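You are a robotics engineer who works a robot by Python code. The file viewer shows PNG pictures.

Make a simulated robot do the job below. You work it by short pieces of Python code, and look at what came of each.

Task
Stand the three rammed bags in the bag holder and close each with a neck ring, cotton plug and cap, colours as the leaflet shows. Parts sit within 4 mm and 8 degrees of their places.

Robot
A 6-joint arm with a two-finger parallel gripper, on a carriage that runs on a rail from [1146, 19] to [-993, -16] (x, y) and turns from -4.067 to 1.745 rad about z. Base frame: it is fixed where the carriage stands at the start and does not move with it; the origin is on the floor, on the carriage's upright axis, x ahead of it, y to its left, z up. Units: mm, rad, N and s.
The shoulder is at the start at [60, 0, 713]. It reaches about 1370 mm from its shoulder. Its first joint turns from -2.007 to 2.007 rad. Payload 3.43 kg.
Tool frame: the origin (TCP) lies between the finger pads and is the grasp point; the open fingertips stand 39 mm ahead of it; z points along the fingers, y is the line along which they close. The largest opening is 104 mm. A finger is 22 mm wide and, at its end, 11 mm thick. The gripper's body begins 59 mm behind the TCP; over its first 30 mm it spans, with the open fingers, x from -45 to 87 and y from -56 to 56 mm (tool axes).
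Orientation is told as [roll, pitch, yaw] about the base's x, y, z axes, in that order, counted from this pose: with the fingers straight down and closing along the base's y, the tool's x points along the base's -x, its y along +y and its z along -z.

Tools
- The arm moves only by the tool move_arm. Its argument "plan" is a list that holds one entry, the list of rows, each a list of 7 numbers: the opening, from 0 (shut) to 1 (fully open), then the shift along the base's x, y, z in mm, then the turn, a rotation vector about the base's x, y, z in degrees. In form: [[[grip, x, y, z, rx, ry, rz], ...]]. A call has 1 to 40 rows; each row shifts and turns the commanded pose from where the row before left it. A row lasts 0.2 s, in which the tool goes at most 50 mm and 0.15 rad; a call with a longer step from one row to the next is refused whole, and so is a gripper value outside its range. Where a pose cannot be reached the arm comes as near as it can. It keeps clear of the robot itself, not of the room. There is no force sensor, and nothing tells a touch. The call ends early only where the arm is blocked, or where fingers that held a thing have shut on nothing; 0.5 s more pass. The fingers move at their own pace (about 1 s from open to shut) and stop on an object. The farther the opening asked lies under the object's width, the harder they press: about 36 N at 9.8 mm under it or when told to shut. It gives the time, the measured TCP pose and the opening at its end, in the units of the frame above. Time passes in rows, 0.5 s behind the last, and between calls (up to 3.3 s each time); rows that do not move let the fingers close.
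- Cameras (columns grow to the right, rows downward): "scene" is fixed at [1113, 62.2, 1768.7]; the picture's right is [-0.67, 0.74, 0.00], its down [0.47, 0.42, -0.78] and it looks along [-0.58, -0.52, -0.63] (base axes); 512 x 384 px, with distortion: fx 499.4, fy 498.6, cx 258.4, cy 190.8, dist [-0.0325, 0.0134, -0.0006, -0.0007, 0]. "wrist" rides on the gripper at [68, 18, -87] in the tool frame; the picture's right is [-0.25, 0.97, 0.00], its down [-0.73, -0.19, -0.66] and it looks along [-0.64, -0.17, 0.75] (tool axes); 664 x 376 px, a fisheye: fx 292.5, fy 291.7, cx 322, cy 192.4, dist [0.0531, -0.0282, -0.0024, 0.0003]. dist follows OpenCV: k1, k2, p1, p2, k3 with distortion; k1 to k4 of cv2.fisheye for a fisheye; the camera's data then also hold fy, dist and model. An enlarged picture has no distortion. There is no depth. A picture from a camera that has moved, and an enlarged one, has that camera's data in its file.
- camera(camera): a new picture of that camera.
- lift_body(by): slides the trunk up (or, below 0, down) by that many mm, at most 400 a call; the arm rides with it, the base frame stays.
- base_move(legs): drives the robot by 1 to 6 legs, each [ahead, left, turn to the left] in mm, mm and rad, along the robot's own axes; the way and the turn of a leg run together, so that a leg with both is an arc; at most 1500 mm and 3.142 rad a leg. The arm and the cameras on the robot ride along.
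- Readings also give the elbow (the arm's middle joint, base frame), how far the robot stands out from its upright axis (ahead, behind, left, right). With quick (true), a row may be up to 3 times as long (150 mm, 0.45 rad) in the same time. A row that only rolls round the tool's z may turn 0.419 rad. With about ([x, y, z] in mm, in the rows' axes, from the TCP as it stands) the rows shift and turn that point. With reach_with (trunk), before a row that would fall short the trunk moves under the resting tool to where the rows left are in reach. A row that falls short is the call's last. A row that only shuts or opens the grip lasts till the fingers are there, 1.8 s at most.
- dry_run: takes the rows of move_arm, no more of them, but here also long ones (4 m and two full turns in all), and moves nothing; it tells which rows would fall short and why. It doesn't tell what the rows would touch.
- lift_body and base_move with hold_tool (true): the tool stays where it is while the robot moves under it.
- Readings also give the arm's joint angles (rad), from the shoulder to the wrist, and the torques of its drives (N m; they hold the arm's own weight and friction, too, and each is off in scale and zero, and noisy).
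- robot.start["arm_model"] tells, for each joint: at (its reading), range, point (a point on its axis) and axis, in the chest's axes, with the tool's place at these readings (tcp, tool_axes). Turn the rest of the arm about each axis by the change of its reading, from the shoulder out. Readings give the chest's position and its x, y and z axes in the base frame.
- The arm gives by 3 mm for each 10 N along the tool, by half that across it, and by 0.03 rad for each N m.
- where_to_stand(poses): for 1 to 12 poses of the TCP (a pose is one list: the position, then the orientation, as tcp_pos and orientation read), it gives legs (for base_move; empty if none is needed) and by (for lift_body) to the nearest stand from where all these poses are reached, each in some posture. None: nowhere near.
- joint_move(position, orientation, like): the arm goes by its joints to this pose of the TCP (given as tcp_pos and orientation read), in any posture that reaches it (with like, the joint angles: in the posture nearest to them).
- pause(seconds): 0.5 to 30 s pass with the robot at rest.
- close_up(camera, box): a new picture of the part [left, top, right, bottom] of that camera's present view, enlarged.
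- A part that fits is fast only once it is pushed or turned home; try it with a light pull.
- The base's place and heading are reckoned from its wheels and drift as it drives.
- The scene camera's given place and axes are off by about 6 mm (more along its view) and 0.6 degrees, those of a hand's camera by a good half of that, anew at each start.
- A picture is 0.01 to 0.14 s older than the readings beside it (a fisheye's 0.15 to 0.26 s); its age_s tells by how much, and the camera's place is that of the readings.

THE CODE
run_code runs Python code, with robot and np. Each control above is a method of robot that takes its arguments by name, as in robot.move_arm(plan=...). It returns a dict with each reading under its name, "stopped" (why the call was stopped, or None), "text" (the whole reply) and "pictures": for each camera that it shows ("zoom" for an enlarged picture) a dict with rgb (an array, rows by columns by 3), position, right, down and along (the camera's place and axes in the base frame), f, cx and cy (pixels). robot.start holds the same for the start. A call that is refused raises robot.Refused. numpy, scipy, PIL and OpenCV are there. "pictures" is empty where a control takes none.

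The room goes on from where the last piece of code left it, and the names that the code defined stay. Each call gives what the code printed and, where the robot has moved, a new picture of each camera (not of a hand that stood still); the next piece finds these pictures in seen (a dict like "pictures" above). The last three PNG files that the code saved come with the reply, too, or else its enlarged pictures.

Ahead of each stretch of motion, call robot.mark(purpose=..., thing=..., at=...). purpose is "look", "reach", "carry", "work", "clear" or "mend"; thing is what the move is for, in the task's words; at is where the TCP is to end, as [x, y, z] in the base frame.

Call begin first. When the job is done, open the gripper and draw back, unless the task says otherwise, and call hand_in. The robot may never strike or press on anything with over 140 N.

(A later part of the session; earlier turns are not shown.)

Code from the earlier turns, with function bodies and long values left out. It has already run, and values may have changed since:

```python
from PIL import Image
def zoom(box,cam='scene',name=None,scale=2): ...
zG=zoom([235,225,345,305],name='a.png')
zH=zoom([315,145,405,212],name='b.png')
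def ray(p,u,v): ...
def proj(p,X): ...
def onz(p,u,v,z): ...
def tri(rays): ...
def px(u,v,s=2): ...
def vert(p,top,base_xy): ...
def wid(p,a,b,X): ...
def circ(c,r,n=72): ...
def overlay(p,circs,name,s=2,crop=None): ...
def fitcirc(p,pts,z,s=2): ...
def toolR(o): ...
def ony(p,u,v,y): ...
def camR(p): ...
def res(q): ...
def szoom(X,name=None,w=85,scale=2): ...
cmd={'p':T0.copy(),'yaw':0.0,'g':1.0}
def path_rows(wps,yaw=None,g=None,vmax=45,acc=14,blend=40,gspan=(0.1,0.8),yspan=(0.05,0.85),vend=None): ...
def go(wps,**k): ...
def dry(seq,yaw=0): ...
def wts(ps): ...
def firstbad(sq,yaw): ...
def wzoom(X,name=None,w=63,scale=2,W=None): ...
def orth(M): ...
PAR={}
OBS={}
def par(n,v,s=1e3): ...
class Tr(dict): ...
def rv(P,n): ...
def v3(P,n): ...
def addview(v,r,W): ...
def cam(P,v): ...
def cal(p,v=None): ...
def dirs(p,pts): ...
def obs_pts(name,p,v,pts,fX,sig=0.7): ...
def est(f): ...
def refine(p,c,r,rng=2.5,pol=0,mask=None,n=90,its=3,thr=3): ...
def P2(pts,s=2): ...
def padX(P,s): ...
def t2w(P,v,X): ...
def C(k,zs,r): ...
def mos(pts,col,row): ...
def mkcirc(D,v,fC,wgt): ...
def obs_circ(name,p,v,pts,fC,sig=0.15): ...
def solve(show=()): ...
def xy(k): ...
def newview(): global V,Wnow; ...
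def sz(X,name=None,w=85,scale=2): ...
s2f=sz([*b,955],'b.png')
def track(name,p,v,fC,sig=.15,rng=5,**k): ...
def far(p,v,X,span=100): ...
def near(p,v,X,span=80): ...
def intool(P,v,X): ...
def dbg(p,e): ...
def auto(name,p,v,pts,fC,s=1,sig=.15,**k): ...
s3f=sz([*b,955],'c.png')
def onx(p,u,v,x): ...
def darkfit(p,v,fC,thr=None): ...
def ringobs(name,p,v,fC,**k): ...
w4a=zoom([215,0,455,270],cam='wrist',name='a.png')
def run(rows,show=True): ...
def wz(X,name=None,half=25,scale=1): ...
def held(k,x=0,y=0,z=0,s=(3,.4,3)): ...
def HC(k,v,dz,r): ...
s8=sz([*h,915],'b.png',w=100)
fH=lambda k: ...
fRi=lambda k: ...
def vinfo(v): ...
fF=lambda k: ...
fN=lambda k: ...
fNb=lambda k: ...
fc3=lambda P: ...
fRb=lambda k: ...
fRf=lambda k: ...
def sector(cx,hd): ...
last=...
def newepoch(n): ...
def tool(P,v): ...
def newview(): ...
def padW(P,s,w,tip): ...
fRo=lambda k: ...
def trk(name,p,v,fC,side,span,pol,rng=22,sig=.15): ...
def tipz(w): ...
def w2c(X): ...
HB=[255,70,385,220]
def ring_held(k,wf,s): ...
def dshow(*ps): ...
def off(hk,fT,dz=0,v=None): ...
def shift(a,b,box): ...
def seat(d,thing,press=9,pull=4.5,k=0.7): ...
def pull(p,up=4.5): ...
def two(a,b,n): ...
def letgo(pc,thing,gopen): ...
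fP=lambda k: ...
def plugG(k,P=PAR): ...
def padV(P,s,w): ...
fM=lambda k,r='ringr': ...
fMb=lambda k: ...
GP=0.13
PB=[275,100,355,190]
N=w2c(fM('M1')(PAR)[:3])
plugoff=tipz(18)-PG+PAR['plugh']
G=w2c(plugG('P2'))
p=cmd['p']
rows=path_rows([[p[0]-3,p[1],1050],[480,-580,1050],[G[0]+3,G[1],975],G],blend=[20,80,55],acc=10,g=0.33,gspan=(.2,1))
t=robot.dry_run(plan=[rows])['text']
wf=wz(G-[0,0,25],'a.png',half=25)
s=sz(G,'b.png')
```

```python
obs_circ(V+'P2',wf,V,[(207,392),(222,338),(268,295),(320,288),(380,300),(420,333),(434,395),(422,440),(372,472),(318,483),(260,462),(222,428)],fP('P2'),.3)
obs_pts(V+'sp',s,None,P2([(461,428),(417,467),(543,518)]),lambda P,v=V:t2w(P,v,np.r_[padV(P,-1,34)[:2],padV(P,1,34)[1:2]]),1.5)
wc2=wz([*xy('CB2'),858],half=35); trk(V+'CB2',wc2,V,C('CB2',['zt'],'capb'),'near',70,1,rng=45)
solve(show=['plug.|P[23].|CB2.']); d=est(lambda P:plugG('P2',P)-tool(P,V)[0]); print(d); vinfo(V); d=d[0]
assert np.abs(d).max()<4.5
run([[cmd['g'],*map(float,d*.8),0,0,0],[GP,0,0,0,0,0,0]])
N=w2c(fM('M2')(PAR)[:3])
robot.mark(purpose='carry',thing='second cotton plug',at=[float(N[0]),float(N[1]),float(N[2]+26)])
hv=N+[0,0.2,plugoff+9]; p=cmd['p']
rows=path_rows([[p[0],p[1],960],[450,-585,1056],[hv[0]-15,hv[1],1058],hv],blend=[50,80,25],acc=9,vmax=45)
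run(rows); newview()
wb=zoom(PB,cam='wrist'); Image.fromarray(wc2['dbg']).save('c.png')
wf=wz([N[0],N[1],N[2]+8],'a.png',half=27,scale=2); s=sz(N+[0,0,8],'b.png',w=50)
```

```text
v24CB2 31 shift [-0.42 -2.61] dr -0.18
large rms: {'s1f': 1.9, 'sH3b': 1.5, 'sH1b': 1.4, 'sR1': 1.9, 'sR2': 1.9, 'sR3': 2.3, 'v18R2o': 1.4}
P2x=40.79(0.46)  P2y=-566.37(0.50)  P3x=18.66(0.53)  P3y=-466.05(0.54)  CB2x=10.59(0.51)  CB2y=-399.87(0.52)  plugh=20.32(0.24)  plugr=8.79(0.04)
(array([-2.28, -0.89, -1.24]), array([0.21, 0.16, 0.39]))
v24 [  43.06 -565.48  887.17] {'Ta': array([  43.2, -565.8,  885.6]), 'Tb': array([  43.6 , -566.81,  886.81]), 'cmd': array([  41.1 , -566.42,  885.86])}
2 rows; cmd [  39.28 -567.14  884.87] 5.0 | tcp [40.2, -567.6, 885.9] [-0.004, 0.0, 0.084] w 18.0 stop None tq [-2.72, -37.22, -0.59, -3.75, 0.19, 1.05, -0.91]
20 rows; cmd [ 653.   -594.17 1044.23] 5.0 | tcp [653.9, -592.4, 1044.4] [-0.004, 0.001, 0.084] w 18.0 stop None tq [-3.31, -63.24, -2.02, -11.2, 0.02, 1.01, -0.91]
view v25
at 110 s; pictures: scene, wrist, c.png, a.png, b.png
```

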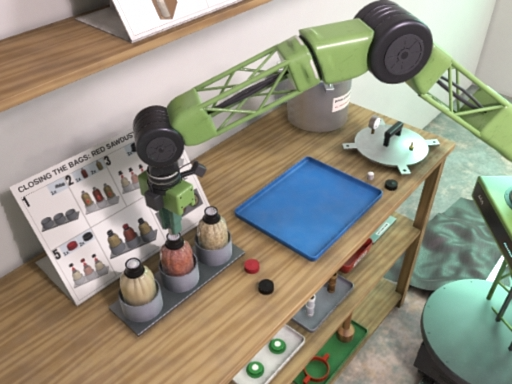

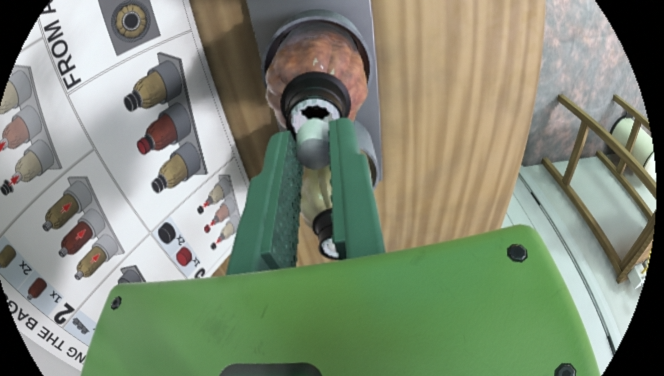

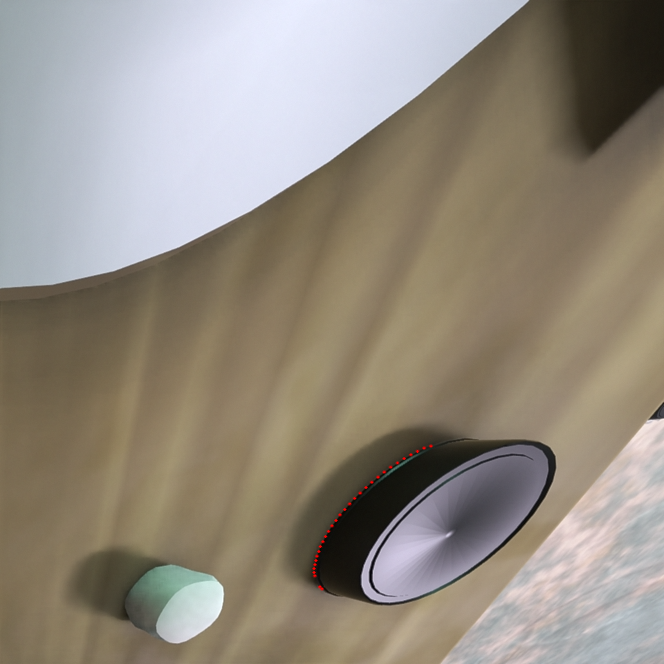

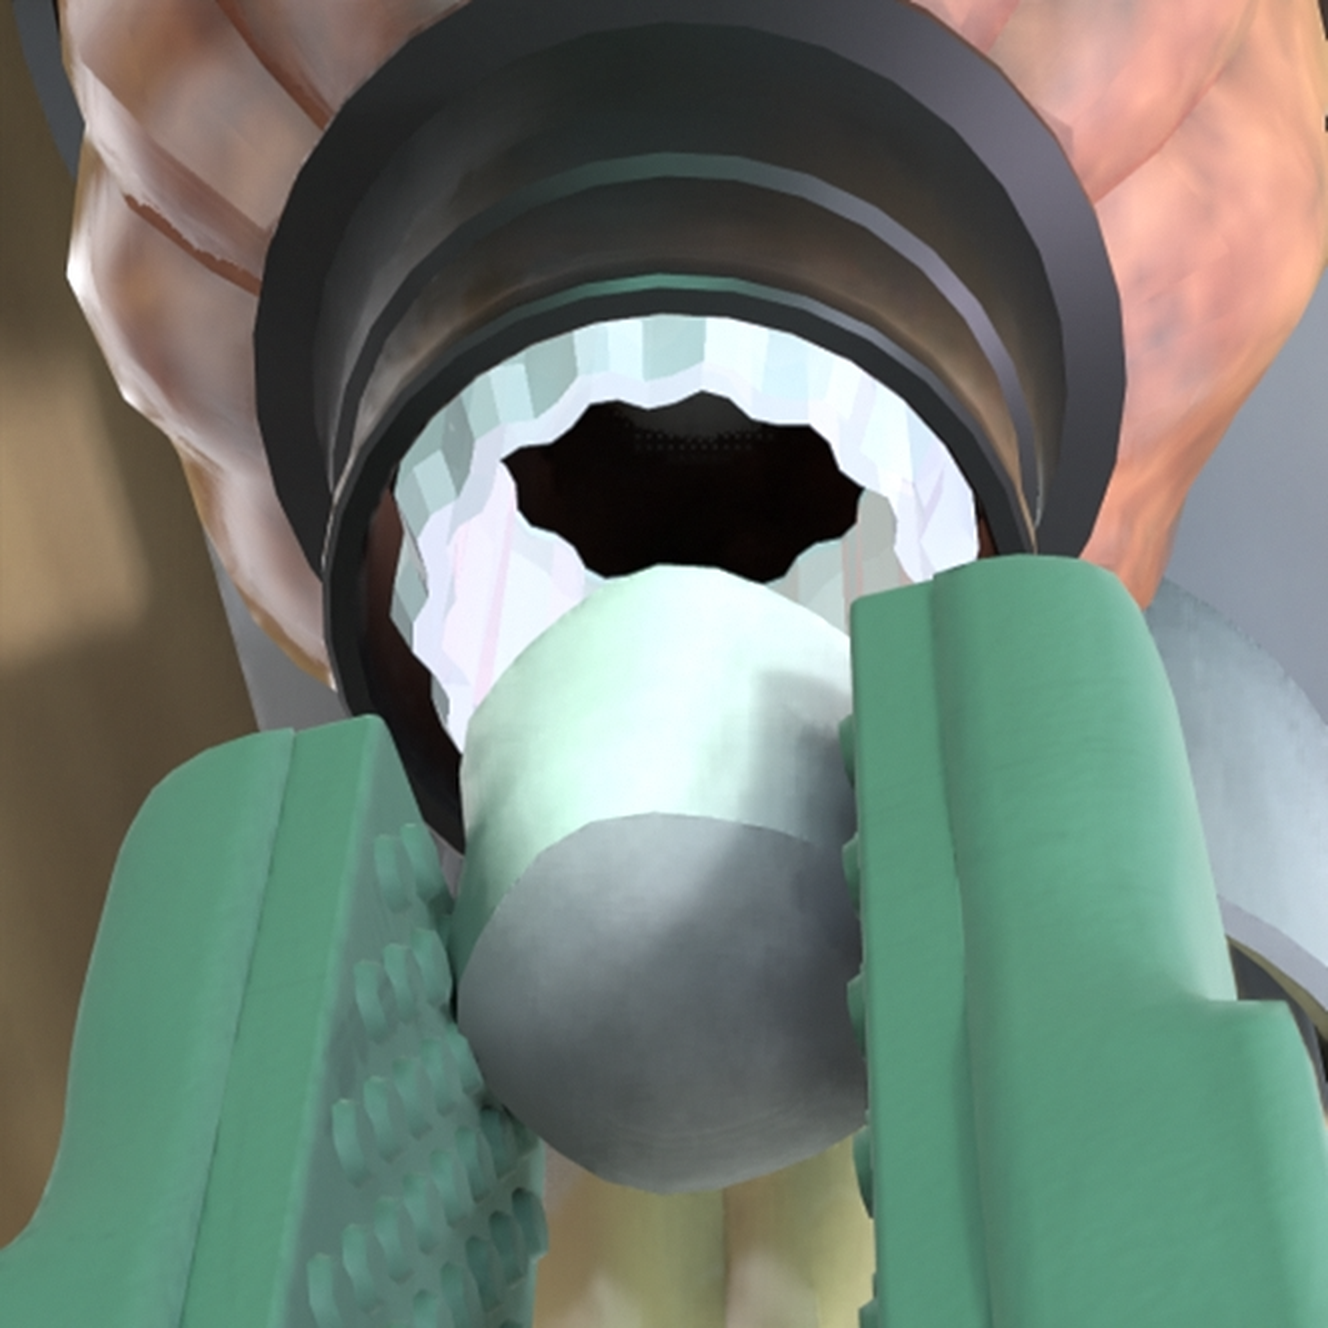

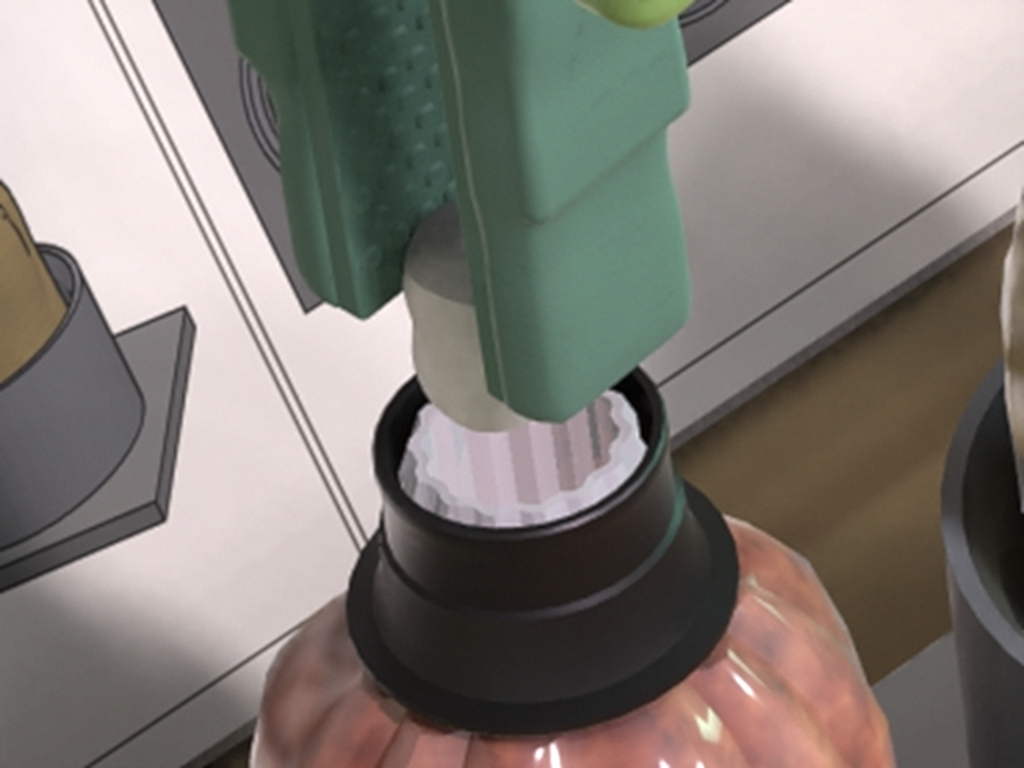

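```python
def plug_in(hk,M,pts,sp,thing):
    held(hk,0,0,17.6,(1.5,.4,.6))
    obs_circ(V+'hP',wf,V,P2(pts),HC(hk,V,[],'plugr'),.3)
    trk(V+'Mb',wf,V,fMb(M),'near',85,1); trk(V+'Mi',wf,V,fM(M,'ringi'),'near',50,-1)
    w_=last['gripper_width']
    obs_pts(V+'sp',s,None,P2([sp]),lambda P,v=V:t2w(P,v,padV(P,-1,w_)[1:2]),2)
    solve(show=[hk+'.',M+'.']); d=off(hk,fM(M),'plugh')
    tz=est(lambda P:t2w(P,V,padV(P,-1,w_)[:2])[:,2]-P['zt']-P['rtop'])[0].mean(); print(tz)
    assert np.abs(d[:2]).max()<3 and 18<tz<25
    p=cmd['p']+[.85*d[0],.85*d[1],-(tz-1.7)]
    run(path_rows([[p[0],p[1],cmd['p'][2]-4],p],blend=2,acc=3,vmax=5))
    wc=zoom(PB,cam='wrist'); sh=shift(wb,wc,(230,270,400,330)); print('plug in hand',sh); a=zoom(HB,cam='wrist')
    if np.abs(sh[:2]).max()<4 and last['tcp_pos'][2]<p[2]+3 and last['stopped'] is None:
        robot.mark(purpose='clear',thing=thing,at=[float(p[0]),float(p[1]),1050])
        run([[0.235,0,0,0,0,0,0]])
    b=zoom(HB,cam='wrist'); two(a,b,'a.png')
plug_in('hP2','M2',[(457,1015),(482,925),(540,851),(600,821),(665,812),(750,822),(835,848),(860,1127),(770,1170),(675,1194),(600,1175),(515,1122)],(363,320),'second cotton plug')
G=w2c(plugG('P3')); p=cmd['p']
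rows=path_rows([[p[0]-3,p[1],1050],[440,-560,1050],[G[0]+3,G[1],975],G],blend=[20,80,55],acc=10,g=0.33,gspan=(.2,1))
print(robot.dry_run(plan=[rows])['text'])
```

```text
v25Mb 27 shift [1.68 0.53] dr 0.17
v25Mi 25 shift [1.36 0.5 ] dr -0.24
large rms: {'s1f': 1.9, 'sH3b': 1.5, 'sH1b': 1.4, 'sR1': 1.9, 'sR2': 1.9, 'sR3': 2.3, 'v18R2o': 1.4}
hP20=-0.81(0.39)  hP21=-0.11(0.20)  hP22=17.68(0.53)
M2x=652.73(0.36)  M2y=-594.78(0.41)
target - held (array([-1.12, -0.54, -7.67]), array([0.41, 0.2 , 0.71]))
v25 [ 653.06 -594.04 1043.28] {'Ta': array([ 653.9, -592.4, 1044.4]), 'Tb': array([ 655.07, -593.67, 1043.92]), 'cmd': array([ 653.  , -594.17, 1044.23])}
20.51607447672606
5 rows; cmd [ 652.04 -594.63 1025.41] 5.0 | tcp [652.3, -593.4, 1025.8] [-0.004, 0.0, 0.084] w 18.0 stop None tq [-4.0, -63.02, -1.62, -10.18, 0.27, 0.95, -0.85]
plug in hand [ 0.01 -0.01  1.  ]
1 rows; cmd [ 652.04 -594.63 1025.41] 5.0 | tcp [652.3, -593.5, 1025.7] [-0.004, 0.0, 0.084] w 24.9 stop None tq [-4.58, -63.8, -2.14, -11.6, 0.14, 1.18, -0.74]
every row is in reach
at 112 s; pictures: scene, wrist, a.png
```

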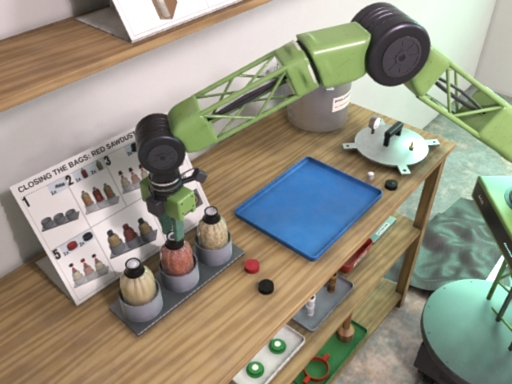

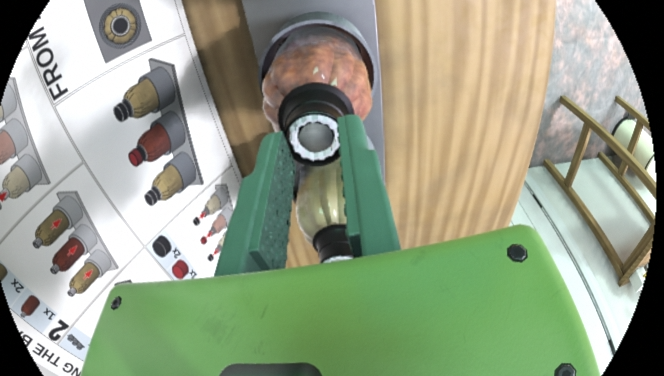

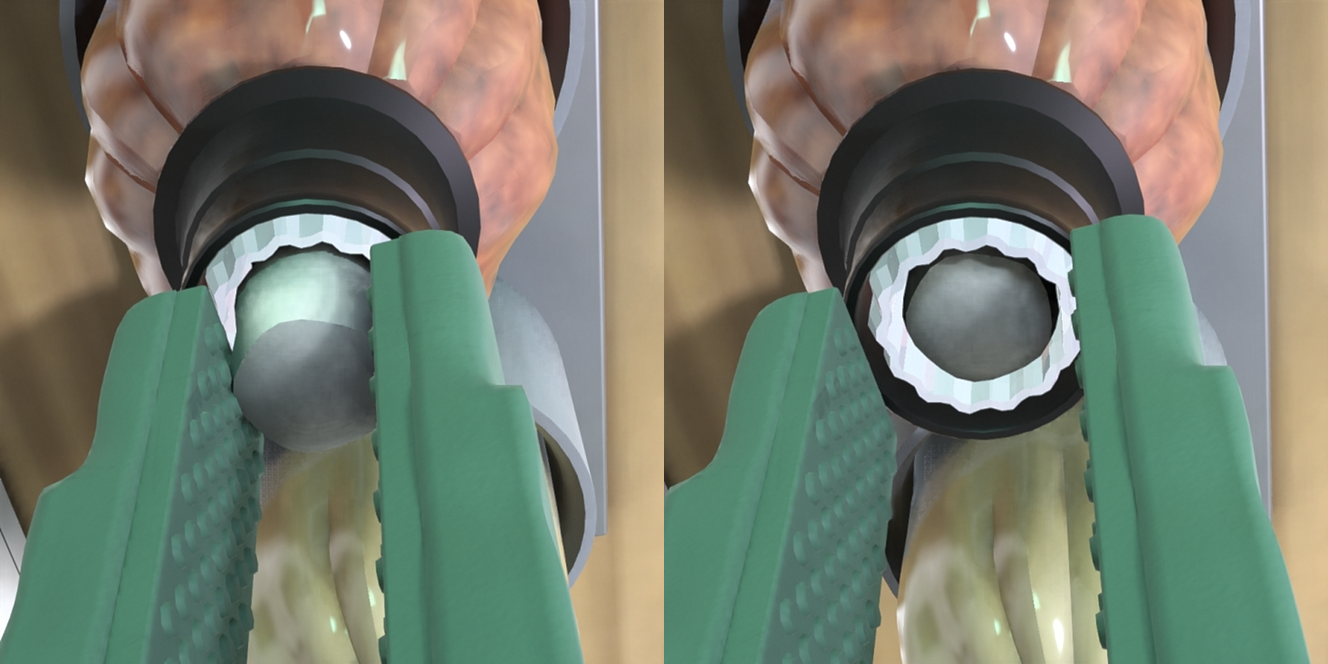

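```python
G=w2c(plugG('P3'))-[1,0,0.7]; robot.mark(purpose='reach',thing='third cotton plug',at=[float(x) for x in G])
rows=path_rows([[p[0]-3,p[1],1050],[440,-560,1050],[G[0]+3,G[1],975],G],blend=[20,80,55],acc=10,g=0.33,gspan=(.2,1))
t=robot.dry_run(plan=[rows])['text']; assert 'every row' in t,t
run(rows); newview(); print(last['joint angles'])
wf=wz(G-[0,0,25],'a.png',half=25); s=sz(G,'b.png')
```

```text
21 rows; cmd [  17.9  -466.23  885.26] 5.0 | tcp [18.0, -466.4, 886.1] [-0.002, 0.0, 0.084] w 33.3 stop None tq [-3.5, -33.59, -0.17, -0.74, 0.16, 1.08, -0.82]
view v26
[0.298, 0.501, 0.0, 2.548, -0.012, 0.093, -1.208]
at 117 s; pictures: scene, wrist, a.png, b.png
```

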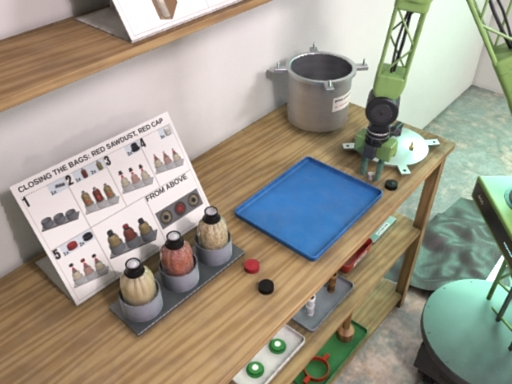

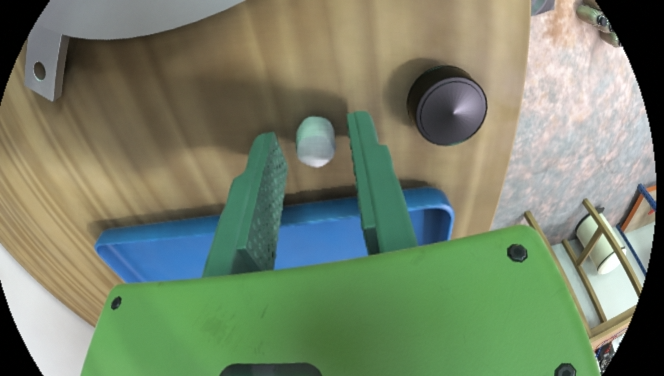

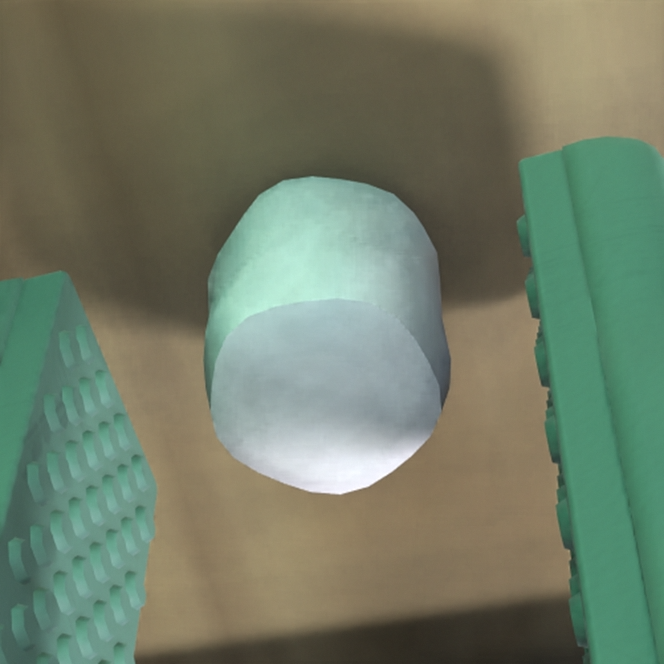

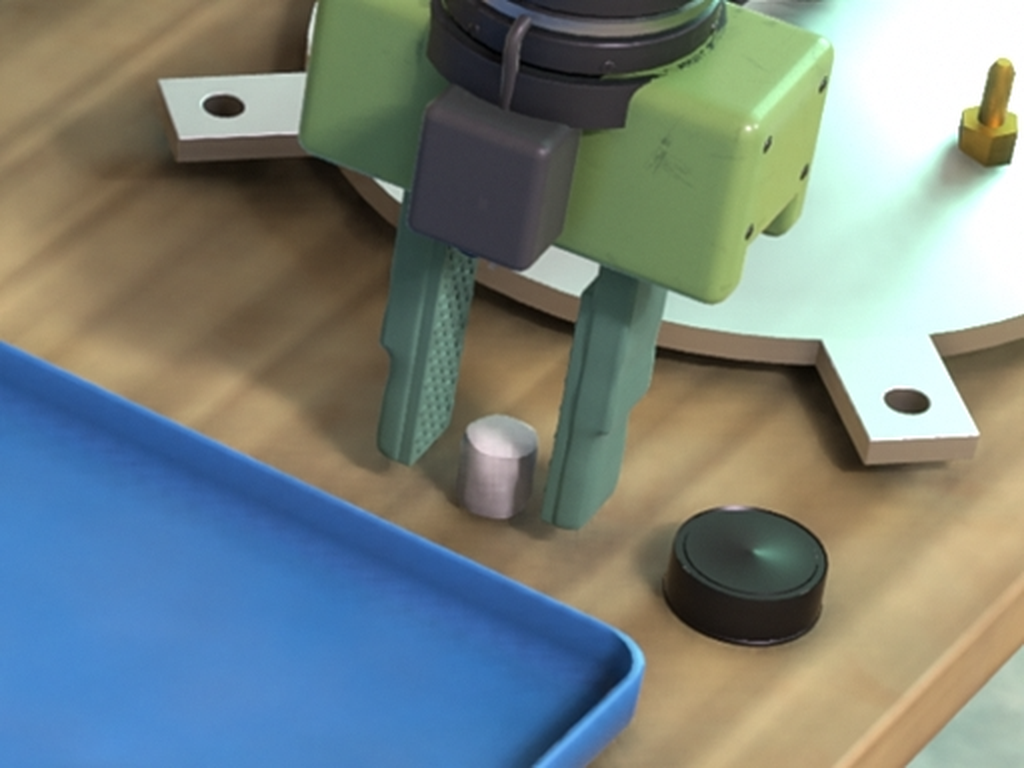

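```python
obs_circ(V+'P3',wf,V,[(210,405),(220,350),(262,310),(330,299),(385,310),(420,350),(441,405),(428,440),(380,480),(335,495),(275,480),(228,450)],fP('P3'),.3)
obs_pts(V+'sp',s,None,P2([(452,424),(409,465),(542,519)]),lambda P,v=V:t2w(P,v,np.r_[padV(P,-1,33.3)[:2],padV(P,1,33.3)[1:2]]),1.5)
fCb=lambda k:C(k,['zt'],'capb'); fCt=lambda k:C(k,['zt','caph'],'capr')
wc2=wz([*xy('CB2'),856],half=28); trk(V+'CB2',wc2,V,fCb('CB2'),'near',70,1,rng=30); trk(V+'CB2t',wc2,V,fCt('CB2'),'far',75,1,rng=30)
solve(show=['plug.|P[23].|CB2.|cap.']); d=est(lambda P:plugG('P3',P)-tool(P,V)[0]); print(d); vinfo(V); d=d[0]
assert np.abs(d).max()<2
run([[GP,0,0,0,0,0,0]])
N=w2c(fM('M3')(PAR)[:3])
robot.mark(purpose='carry',thing='third cotton plug',at=[float(N[0]),float(N[1]),float(N[2]+26)])
hv=N+[-0.5-d[0],0,plugoff+9]; p=cmd['p']
rows=path_rows([[p[0]+3,p[1]-2,960],[400,-570,1056],[hv[0]-15,hv[1]+2,1058],hv],blend=[50,80,25],acc=9,vmax=45)
run(rows); newview()
wb=zoom(PB,cam='wrist'); Image.fromarray(wc2['dbg']).save('c.png')
wf=wz([N[0],N[1],N[2]+8],'a.png',half=27,scale=2); s=sz(N+[0,0,8],'b.png',w=50)
```

```text
v26CB2 31 shift [-0.86 -0.95] dr -0.33
v26CB2t 38 shift [-0.43 -0.65] dr -0.29
large rms: {'s1f': 2.0, 'sH3b': 1.5, 'sH1b': 1.4, 'sR1': 1.9, 'sR2': 1.9, 'sR3': 2.3, 'v18R2o': 1.4}
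P2x=40.57(0.44)  P2y=-566.48(0.49)  P3x=18.29(0.46)  P3y=-466.16(0.50)  CB2x=10.46(0.48)  CB2y=-399.88(0.50)  caph=13.78(0.12)  capr=18.50(0.05)  capb=19.07(0.06)  plugh=20.18(0.17)  plugr=8.77(0.04)
(array([-0.17,  0.07, -0.34]), array([0.19, 0.15, 0.36]))
v26 [  18.46 -466.23  886.3 ] {'Ta': array([  18. , -466.4,  886.1]), 'Tb': array([  18.58, -467.59,  885.79]), 'cmd': array([  17.9 , -466.23,  885.26])}
1 rows; cmd [  17.9  -466.23  885.26] 5.0 | tcp [18.3, -466.3, 886.2] [-0.002, 0.0, 0.084] w 17.6 stop None tq [-3.66, -35.48, -2.66, -1.37, 0.24, 1.28, -1.21]
19 rows; cmd [ 541.41 -591.8  1044.43] 5.0 | tcp [542.2, -592.3, 1045.9] [-0.002, 0.001, 0.084] w 17.6 stop None tq [-2.36, -56.13, -3.3, -11.32, 0.35, 1.2, -0.9]
view v27
at 122 s; pictures: scene, wrist, c.png, a.png, b.png
```

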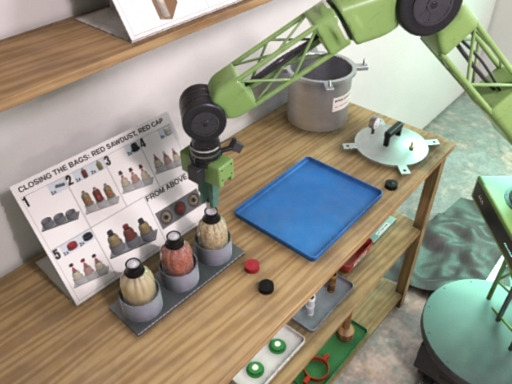

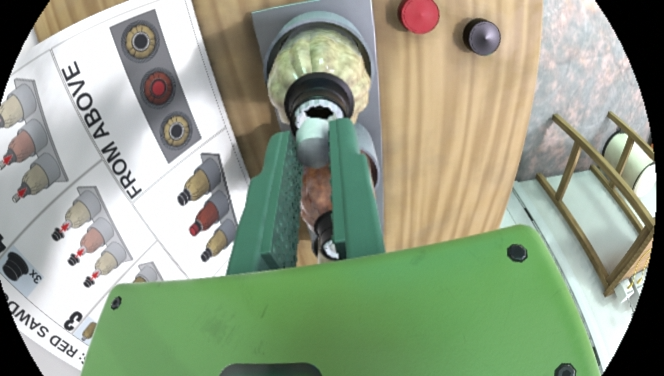

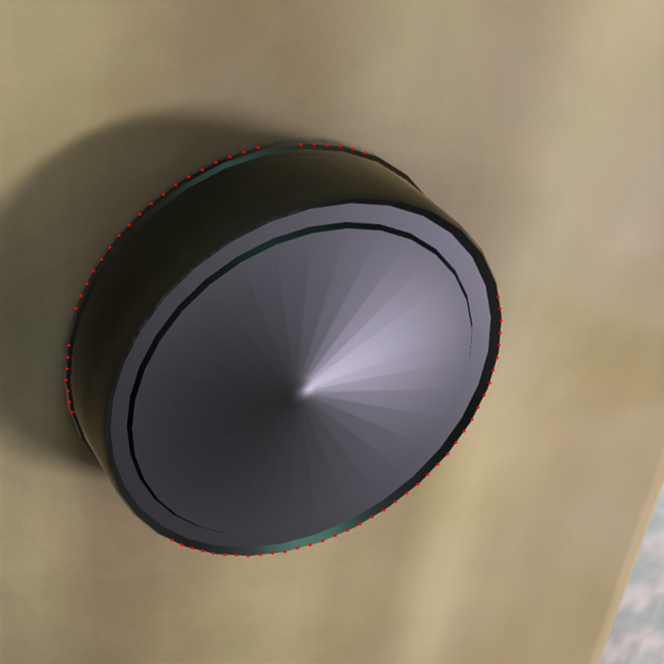

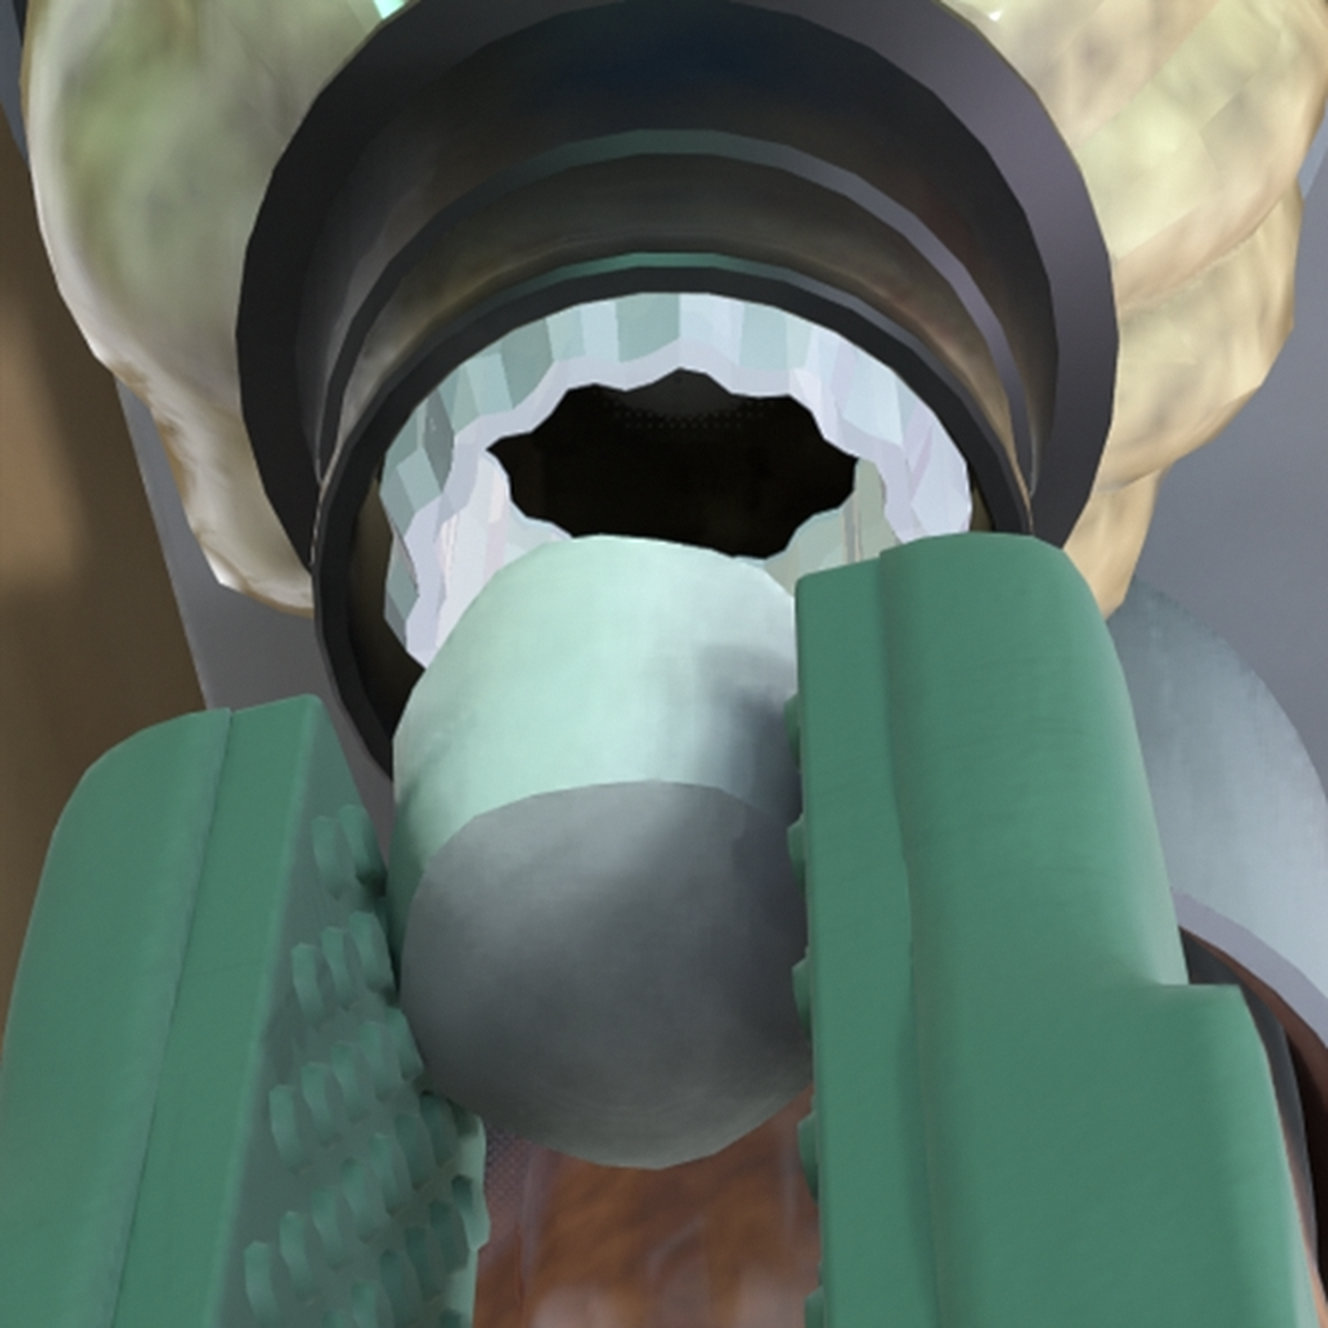

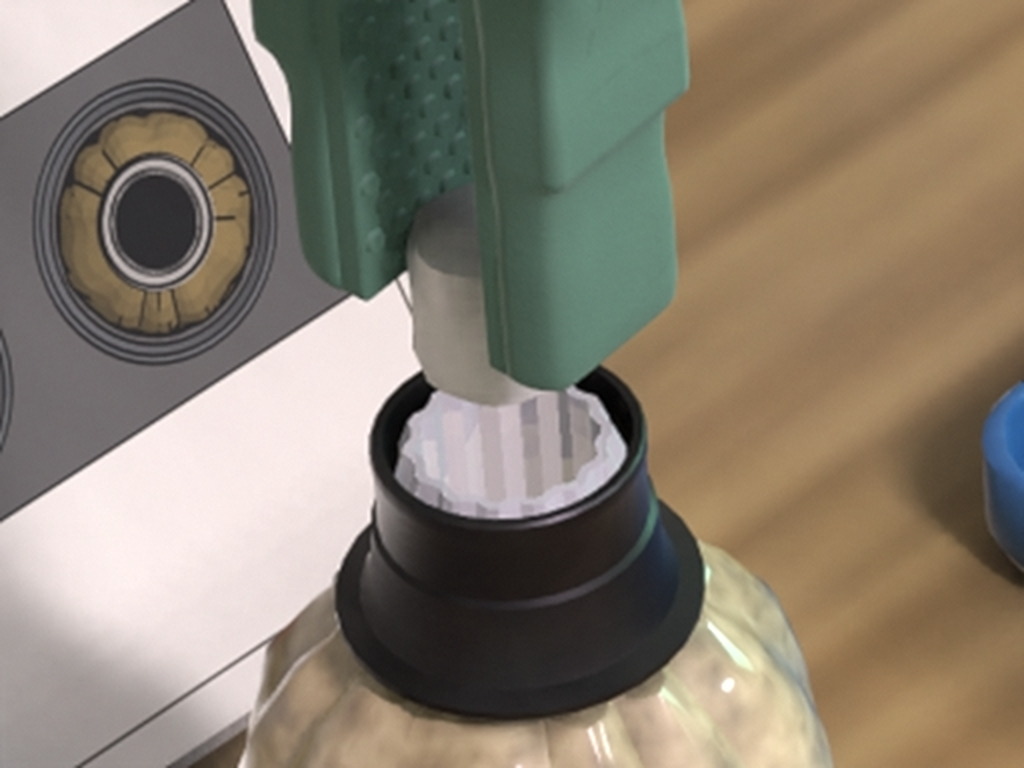

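```python
plug_in('hP3','M3',[(400,990),(420,877),(478,815),(560,789),(650,780),(730,790),(785,830),(805,1090),(725,1148),(660,1169),(570,1157),(470,1112),(422,1068)],(369,300),'third cotton plug')
```

```text
v27Mb 25 shift [0.62 0.64] dr 0.26
v27Mi 25 shift [0.35 0.61] dr -0.18
large rms: {'s1f': 2.0, 'sH3b': 1.5, 'sH1b': 1.4, 'sR1': 1.9, 'sR2': 1.9, 'sR3': 2.3, 'v18R2o': 1.4}
hP30=-0.24(0.39)  hP31=-0.09(0.19)  hP32=17.63(0.53)
M3x=541.38(0.35)  M3y=-592.14(0.36)
target - held (array([ 0.49,  1.58, -9.03]), array([0.41, 0.19, 0.69]))
v27 [ 540.63 -593.56 1044.58] {'Ta': array([ 542.2, -592.3, 1045.9]), 'Tb': array([ 540.09, -592.85, 1045.09]), 'cmd': array([ 541.41, -591.8 , 1044.43])}
21.580825540307558
6 rows; cmd [ 541.82 -590.46 1024.55] 5.0 | tcp [540.6, -590.6, 1026.5] [-0.002, 0.0, 0.084] w 17.6 stop None tq [-4.41, -56.02, -0.81, -11.28, 0.61, 0.79, -1.07]
plug in hand [0.05 0.06 1.  ]
1 rows; cmd [ 541.82 -590.46 1024.55] 5.0 | tcp [540.6, -590.5, 1026.5] [-0.002, 0.0, 0.084] w 24.9 stop None tq [-2.86, -56.34, -2.55, -10.93, 0.39, 1.18, -1.09]
at 124 s; pictures: scene, wrist, a.png
```

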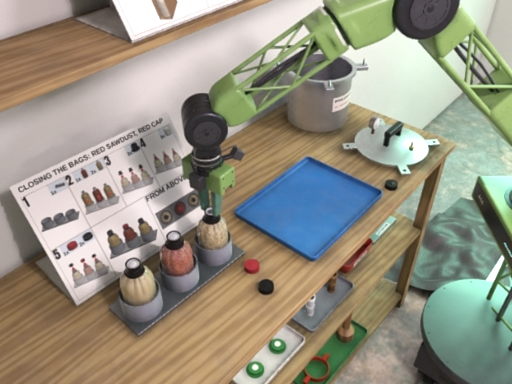

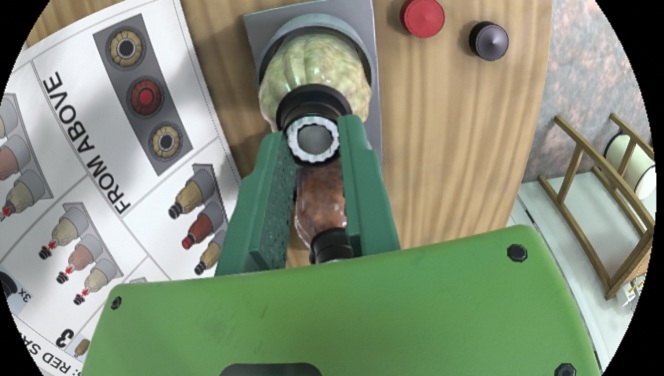

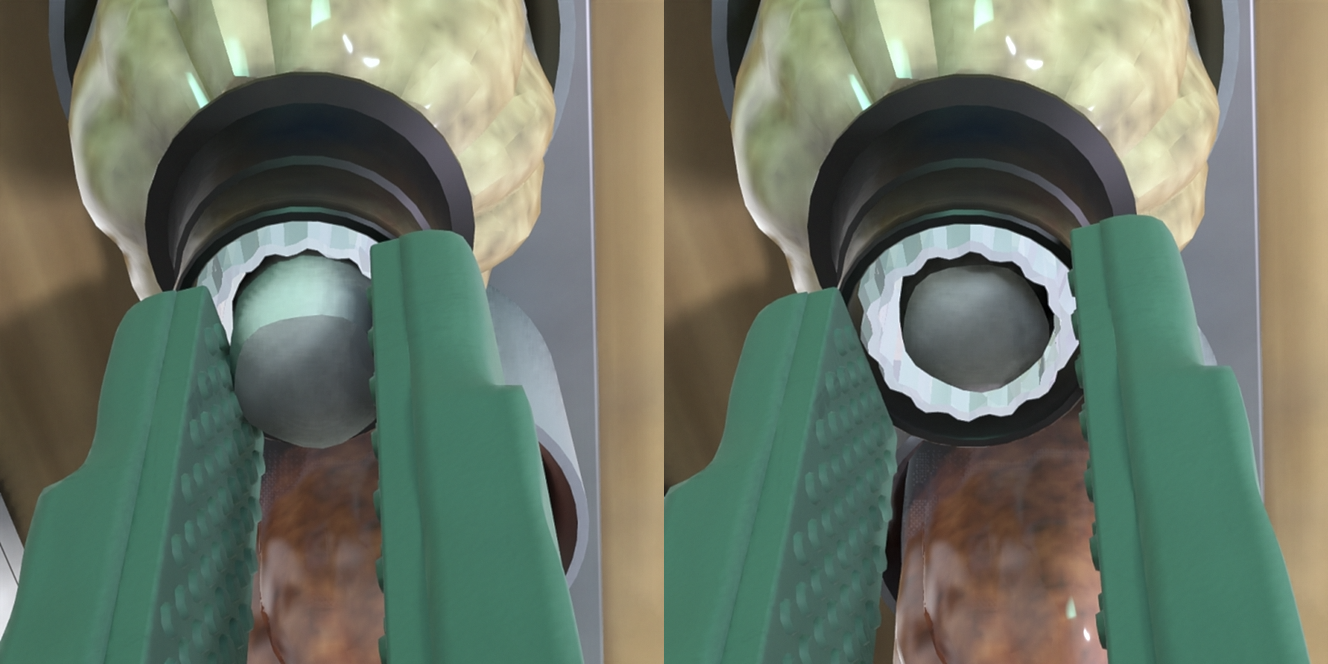

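```python
def capG(k,P=PAR): return np.array(fCb(k)(P)[:3])+[0,0,tipz(36)+4.4]
capoff=tipz(36)+4.4
G=w2c(capG('CR')); robot.mark(purpose='reach',thing='red cap',at=[float(x) for x in G]); p=cmd['p']
rows=path_rows([[p[0]-1,p[1]+2,1052],[G[0],G[1]+3,1045],G],blend=[18,45],acc=8,vmax=36,g=0.48,gspan=(.15,1),yaw=-50,yspan=(.1,.75))
t=robot.dry_run(plan=[rows])['text']; assert 'every row' in t,t
run(rows); newview()
def cap_see(k):
    global wf,s
    wf=wz([*xy(k),856],half=28); s=sz([*xy(k),880],'b.png')
    trk(V+k,wf,V,fCb(k),'near',60,0,rng=30); trk(V+k+'t',wf,V,fCt(k),'far',60,0,rng=30)
    solve(show=[k+'.|cap.']); d=est(lambda P:capG(k,P)-tool(P,V)[0]); print(d); vinfo(V); dshow(wf); return d[0]
d=cap_see('CR')
```

```text
13 rows; cmd [ 512.1  -493.11  880.65] -50.0 | tcp [510.6, -493.7, 881.2] [-0.002, 0.002, -0.87] w 49.7 stop None tq [-2.11, -57.74, -1.29, -7.56, 0.21, 0.86, -1.01]
view v28
v28CR 29 shift [-1.49  0.46] dr -0.64
v28CRt 30 shift [-1.3   0.06] dr -0.62
large rms: {'s1f': 2.0, 'sH3b': 1.5, 'sH1b': 1.4, 'sR1': 1.9, 'sR2': 1.9, 'sR3': 2.3, 'v18R2o': 1.4}
CRx=511.77(0.32)  CRy=-493.54(0.31)  caph=13.79(0.12)  capr=18.49(0.05)  capb=19.05(0.06)
(array([-0.03, -0.46, -2.73]), array([0.13, 0.17, 0.37]))
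v28 [ 511.8  -493.08  883.27] {'Ta': array([ 510.6, -493.7,  881.2]), 'Tb': array([ 511.97, -493.52,  881.19]), 'cmd': array([ 512.1 , -493.11,  880.65])}
at 127 s; pictures: scene, wrist, b.png, a.png
```

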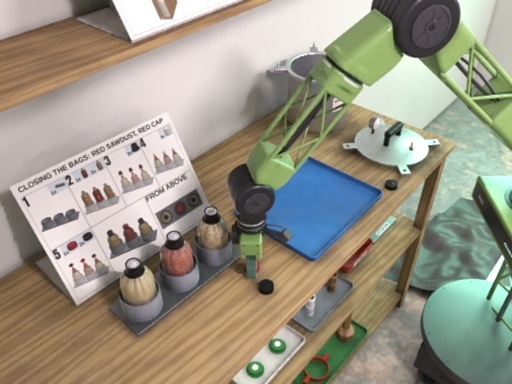

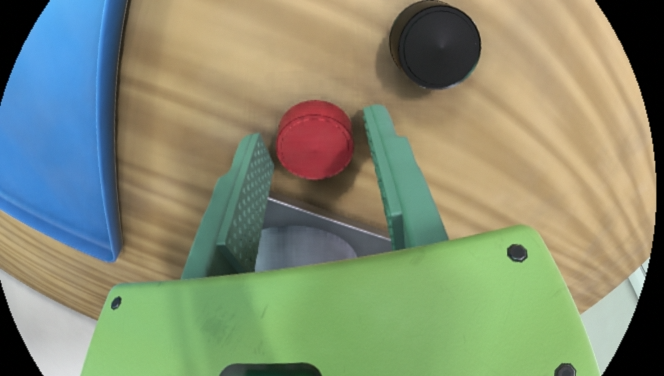

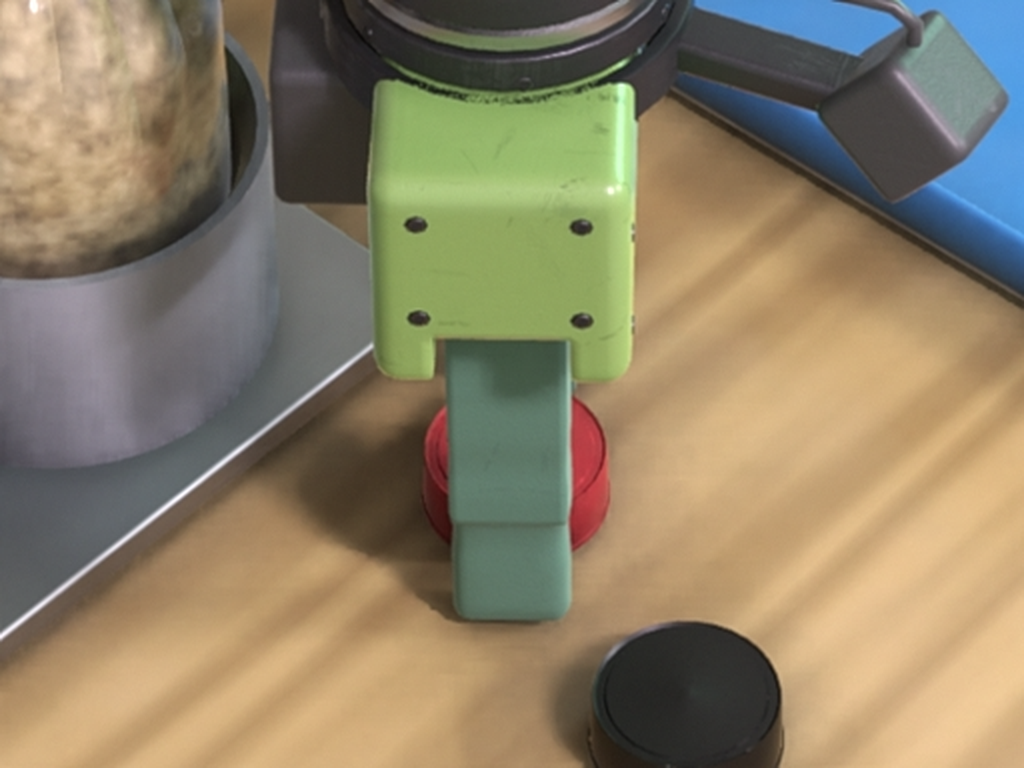

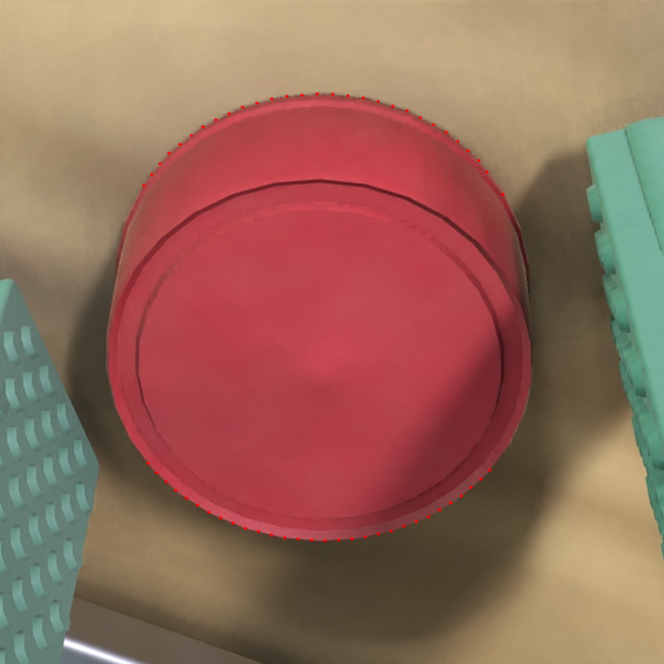

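```python
par('capr2',18.3,.4);par('capb2',18.8,.4)
fCb=lambda k:C(k,['zt'],'capb2'); fCt=lambda k:C(k,['zt','caph'],'capr2')
def refc(name,fC):
    cl=dict(zip(OBS[name].__code__.co_freevars,[c.cell_contents for c in OBS[name].__closure__])); OBS[name]=mkcirc(cl['D'],cl['v'],fC,cl['wgt'])
refc('v28CR',fCb('CR'));refc('v28CRt',fCt('CR'));refc('v26CB2',fCb('CB2'));refc('v26CB2t',fCt('CB2'));refc('v24CB2',fCb('CB2'))
wc=wz([*xy('CB1'),856],half=25); trk(V+'CB1',wc,V,fCb('CB1'),'near',60,1,rng=30); trk(V+'CB1t',wc,V,fCt('CB1'),'far',60,1,rng=30)
# the four screws on the gripper's +y face serve as marks for the scene camera
par('scx',14,3);par('scy',56,3);par('scz1',-72,10);par('scz2',-95,10)
def screws(P): return np.array([[-P['scx'],P['scy'],P['scz2']],[P['scx'],P['scy'],P['scz2']],[-P['scx'],P['scy'],P['scz1']],[P['scx'],P['scy'],P['scz1']]])
def obs_scr(p,v,pts): obs_pts(v+'scr',p,None,P2(pts),lambda P:t2w(P,v,screws(P)),.8)
obs_scr(s2f,'v2',[(677,103),(772,38),(676,202),(770,135)]); obs_scr(s3f,'v3',[(684,115),(779,49),(681,213),(776,147)])
obs_scr(s8,'v8',[(566,104),(676,26),(578,190),(686,112)]); obs_scr(s,V,[(416,225),(582,227),(419,318),(582,320)])
solve(show=['CR.|CB1.|cap.*','sc.*','w[pr].']); d=est(lambda P:capG('CR',P)-tool(P,V)[0]); print(d); vinfo(V); d=d[0]; dshow(wc)
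```

```text
v28CB1 30 shift [-0.4  -0.29] dr 0.01
v28CB1t 27 shift [-0.12 -0.35] dr -0.1
large rms: {'s1f': 2.0, 'sH3b': 1.5, 'sH1b': 1.4, 'sR1': 1.9, 'sR2': 1.9, 'sR3': 2.3, 'v18R2o': 1.4}
CRx=511.80(0.31)  CRy=-493.48(0.31)  CB1x=536.87(0.35)  CB1y=-426.16(0.34)  caph=13.82(0.12)  capr=18.50(0.05)  capb=19.05(0.07)  capr2=18.12(0.11)  capb2=19.17(0.07)
scx=14.99(0.09)  scy=56.73(0.28)  scz1=-78.20(0.42)  scz2=-102.68(0.43)
wp0=3.17(0.16)  wr0=-0.13(0.05)  wp1=3.37(0.15)  wr1=-0.33(0.06)  wp2=-7.14(0.29)  wr2=-0.09(0.06)
(array([-0.07, -0.83, -2.72]), array([0.1 , 0.12, 0.35]))
v28 [ 511.86 -492.66  883.19] {'Ta': array([ 510.6, -493.7,  881.2]), 'Tb': array([ 511.97, -493.52,  881.19]), 'cmd': array([ 512.1 , -493.11,  880.65])}
at 127 s; pictures: a.png
```

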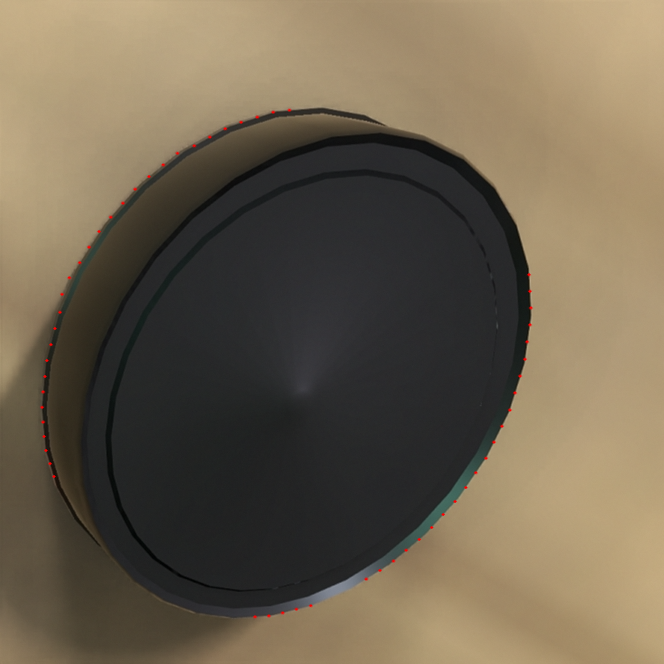

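```python
run([[cmd['g'],0,-0.5,-1.5,0,0,0],[0,0,0,0,0,0,0]])
wa=zoom(HB,cam='wrist')
N=w2c(fM('M2')(PAR)[:3])
robot.mark(purpose='carry',thing='red cap',at=[float(N[0]),float(N[1]),float(N[2]+capoff-10)])
hv=N+[0,0,capoff+10]; p=cmd['p']
rows=path_rows([[p[0]+2,p[1]+2,1030],[hv[0]-20,hv[1]+18,1058],hv],blend=[55,25],acc=9,vmax=42)
run(rows); newview()
wb=zoom(HB,cam='wrist'); two(wa,wb,'c.png')
wf=wz([N[0],N[1],N[2]+3],'a.png',half=34,scale=2); s=sz(N+[0,0,45],'b.png',w=100)
```

```text
2 rows; cmd [ 512.1  -493.61  879.15] -50.0 | tcp [512.5, -493.8, 880.4] [-0.002, 0.002, -0.87] w 38.2 stop None tq [-2.68, -55.6, -1.19, -7.49, 0.27, 0.87, -0.87]
12 rows; cmd [ 653.1  -594.21 1040.47] -50.0 | tcp [651.0, -593.4, 1041.2] [-0.002, 0.0, -0.87] w 38.2 stop None tq [-1.93, -60.73, -0.64, -11.52, -0.13, 0.94, -0.95]
view v29
at 131 s; pictures: scene, wrist, c.png, a.png, b.png
```

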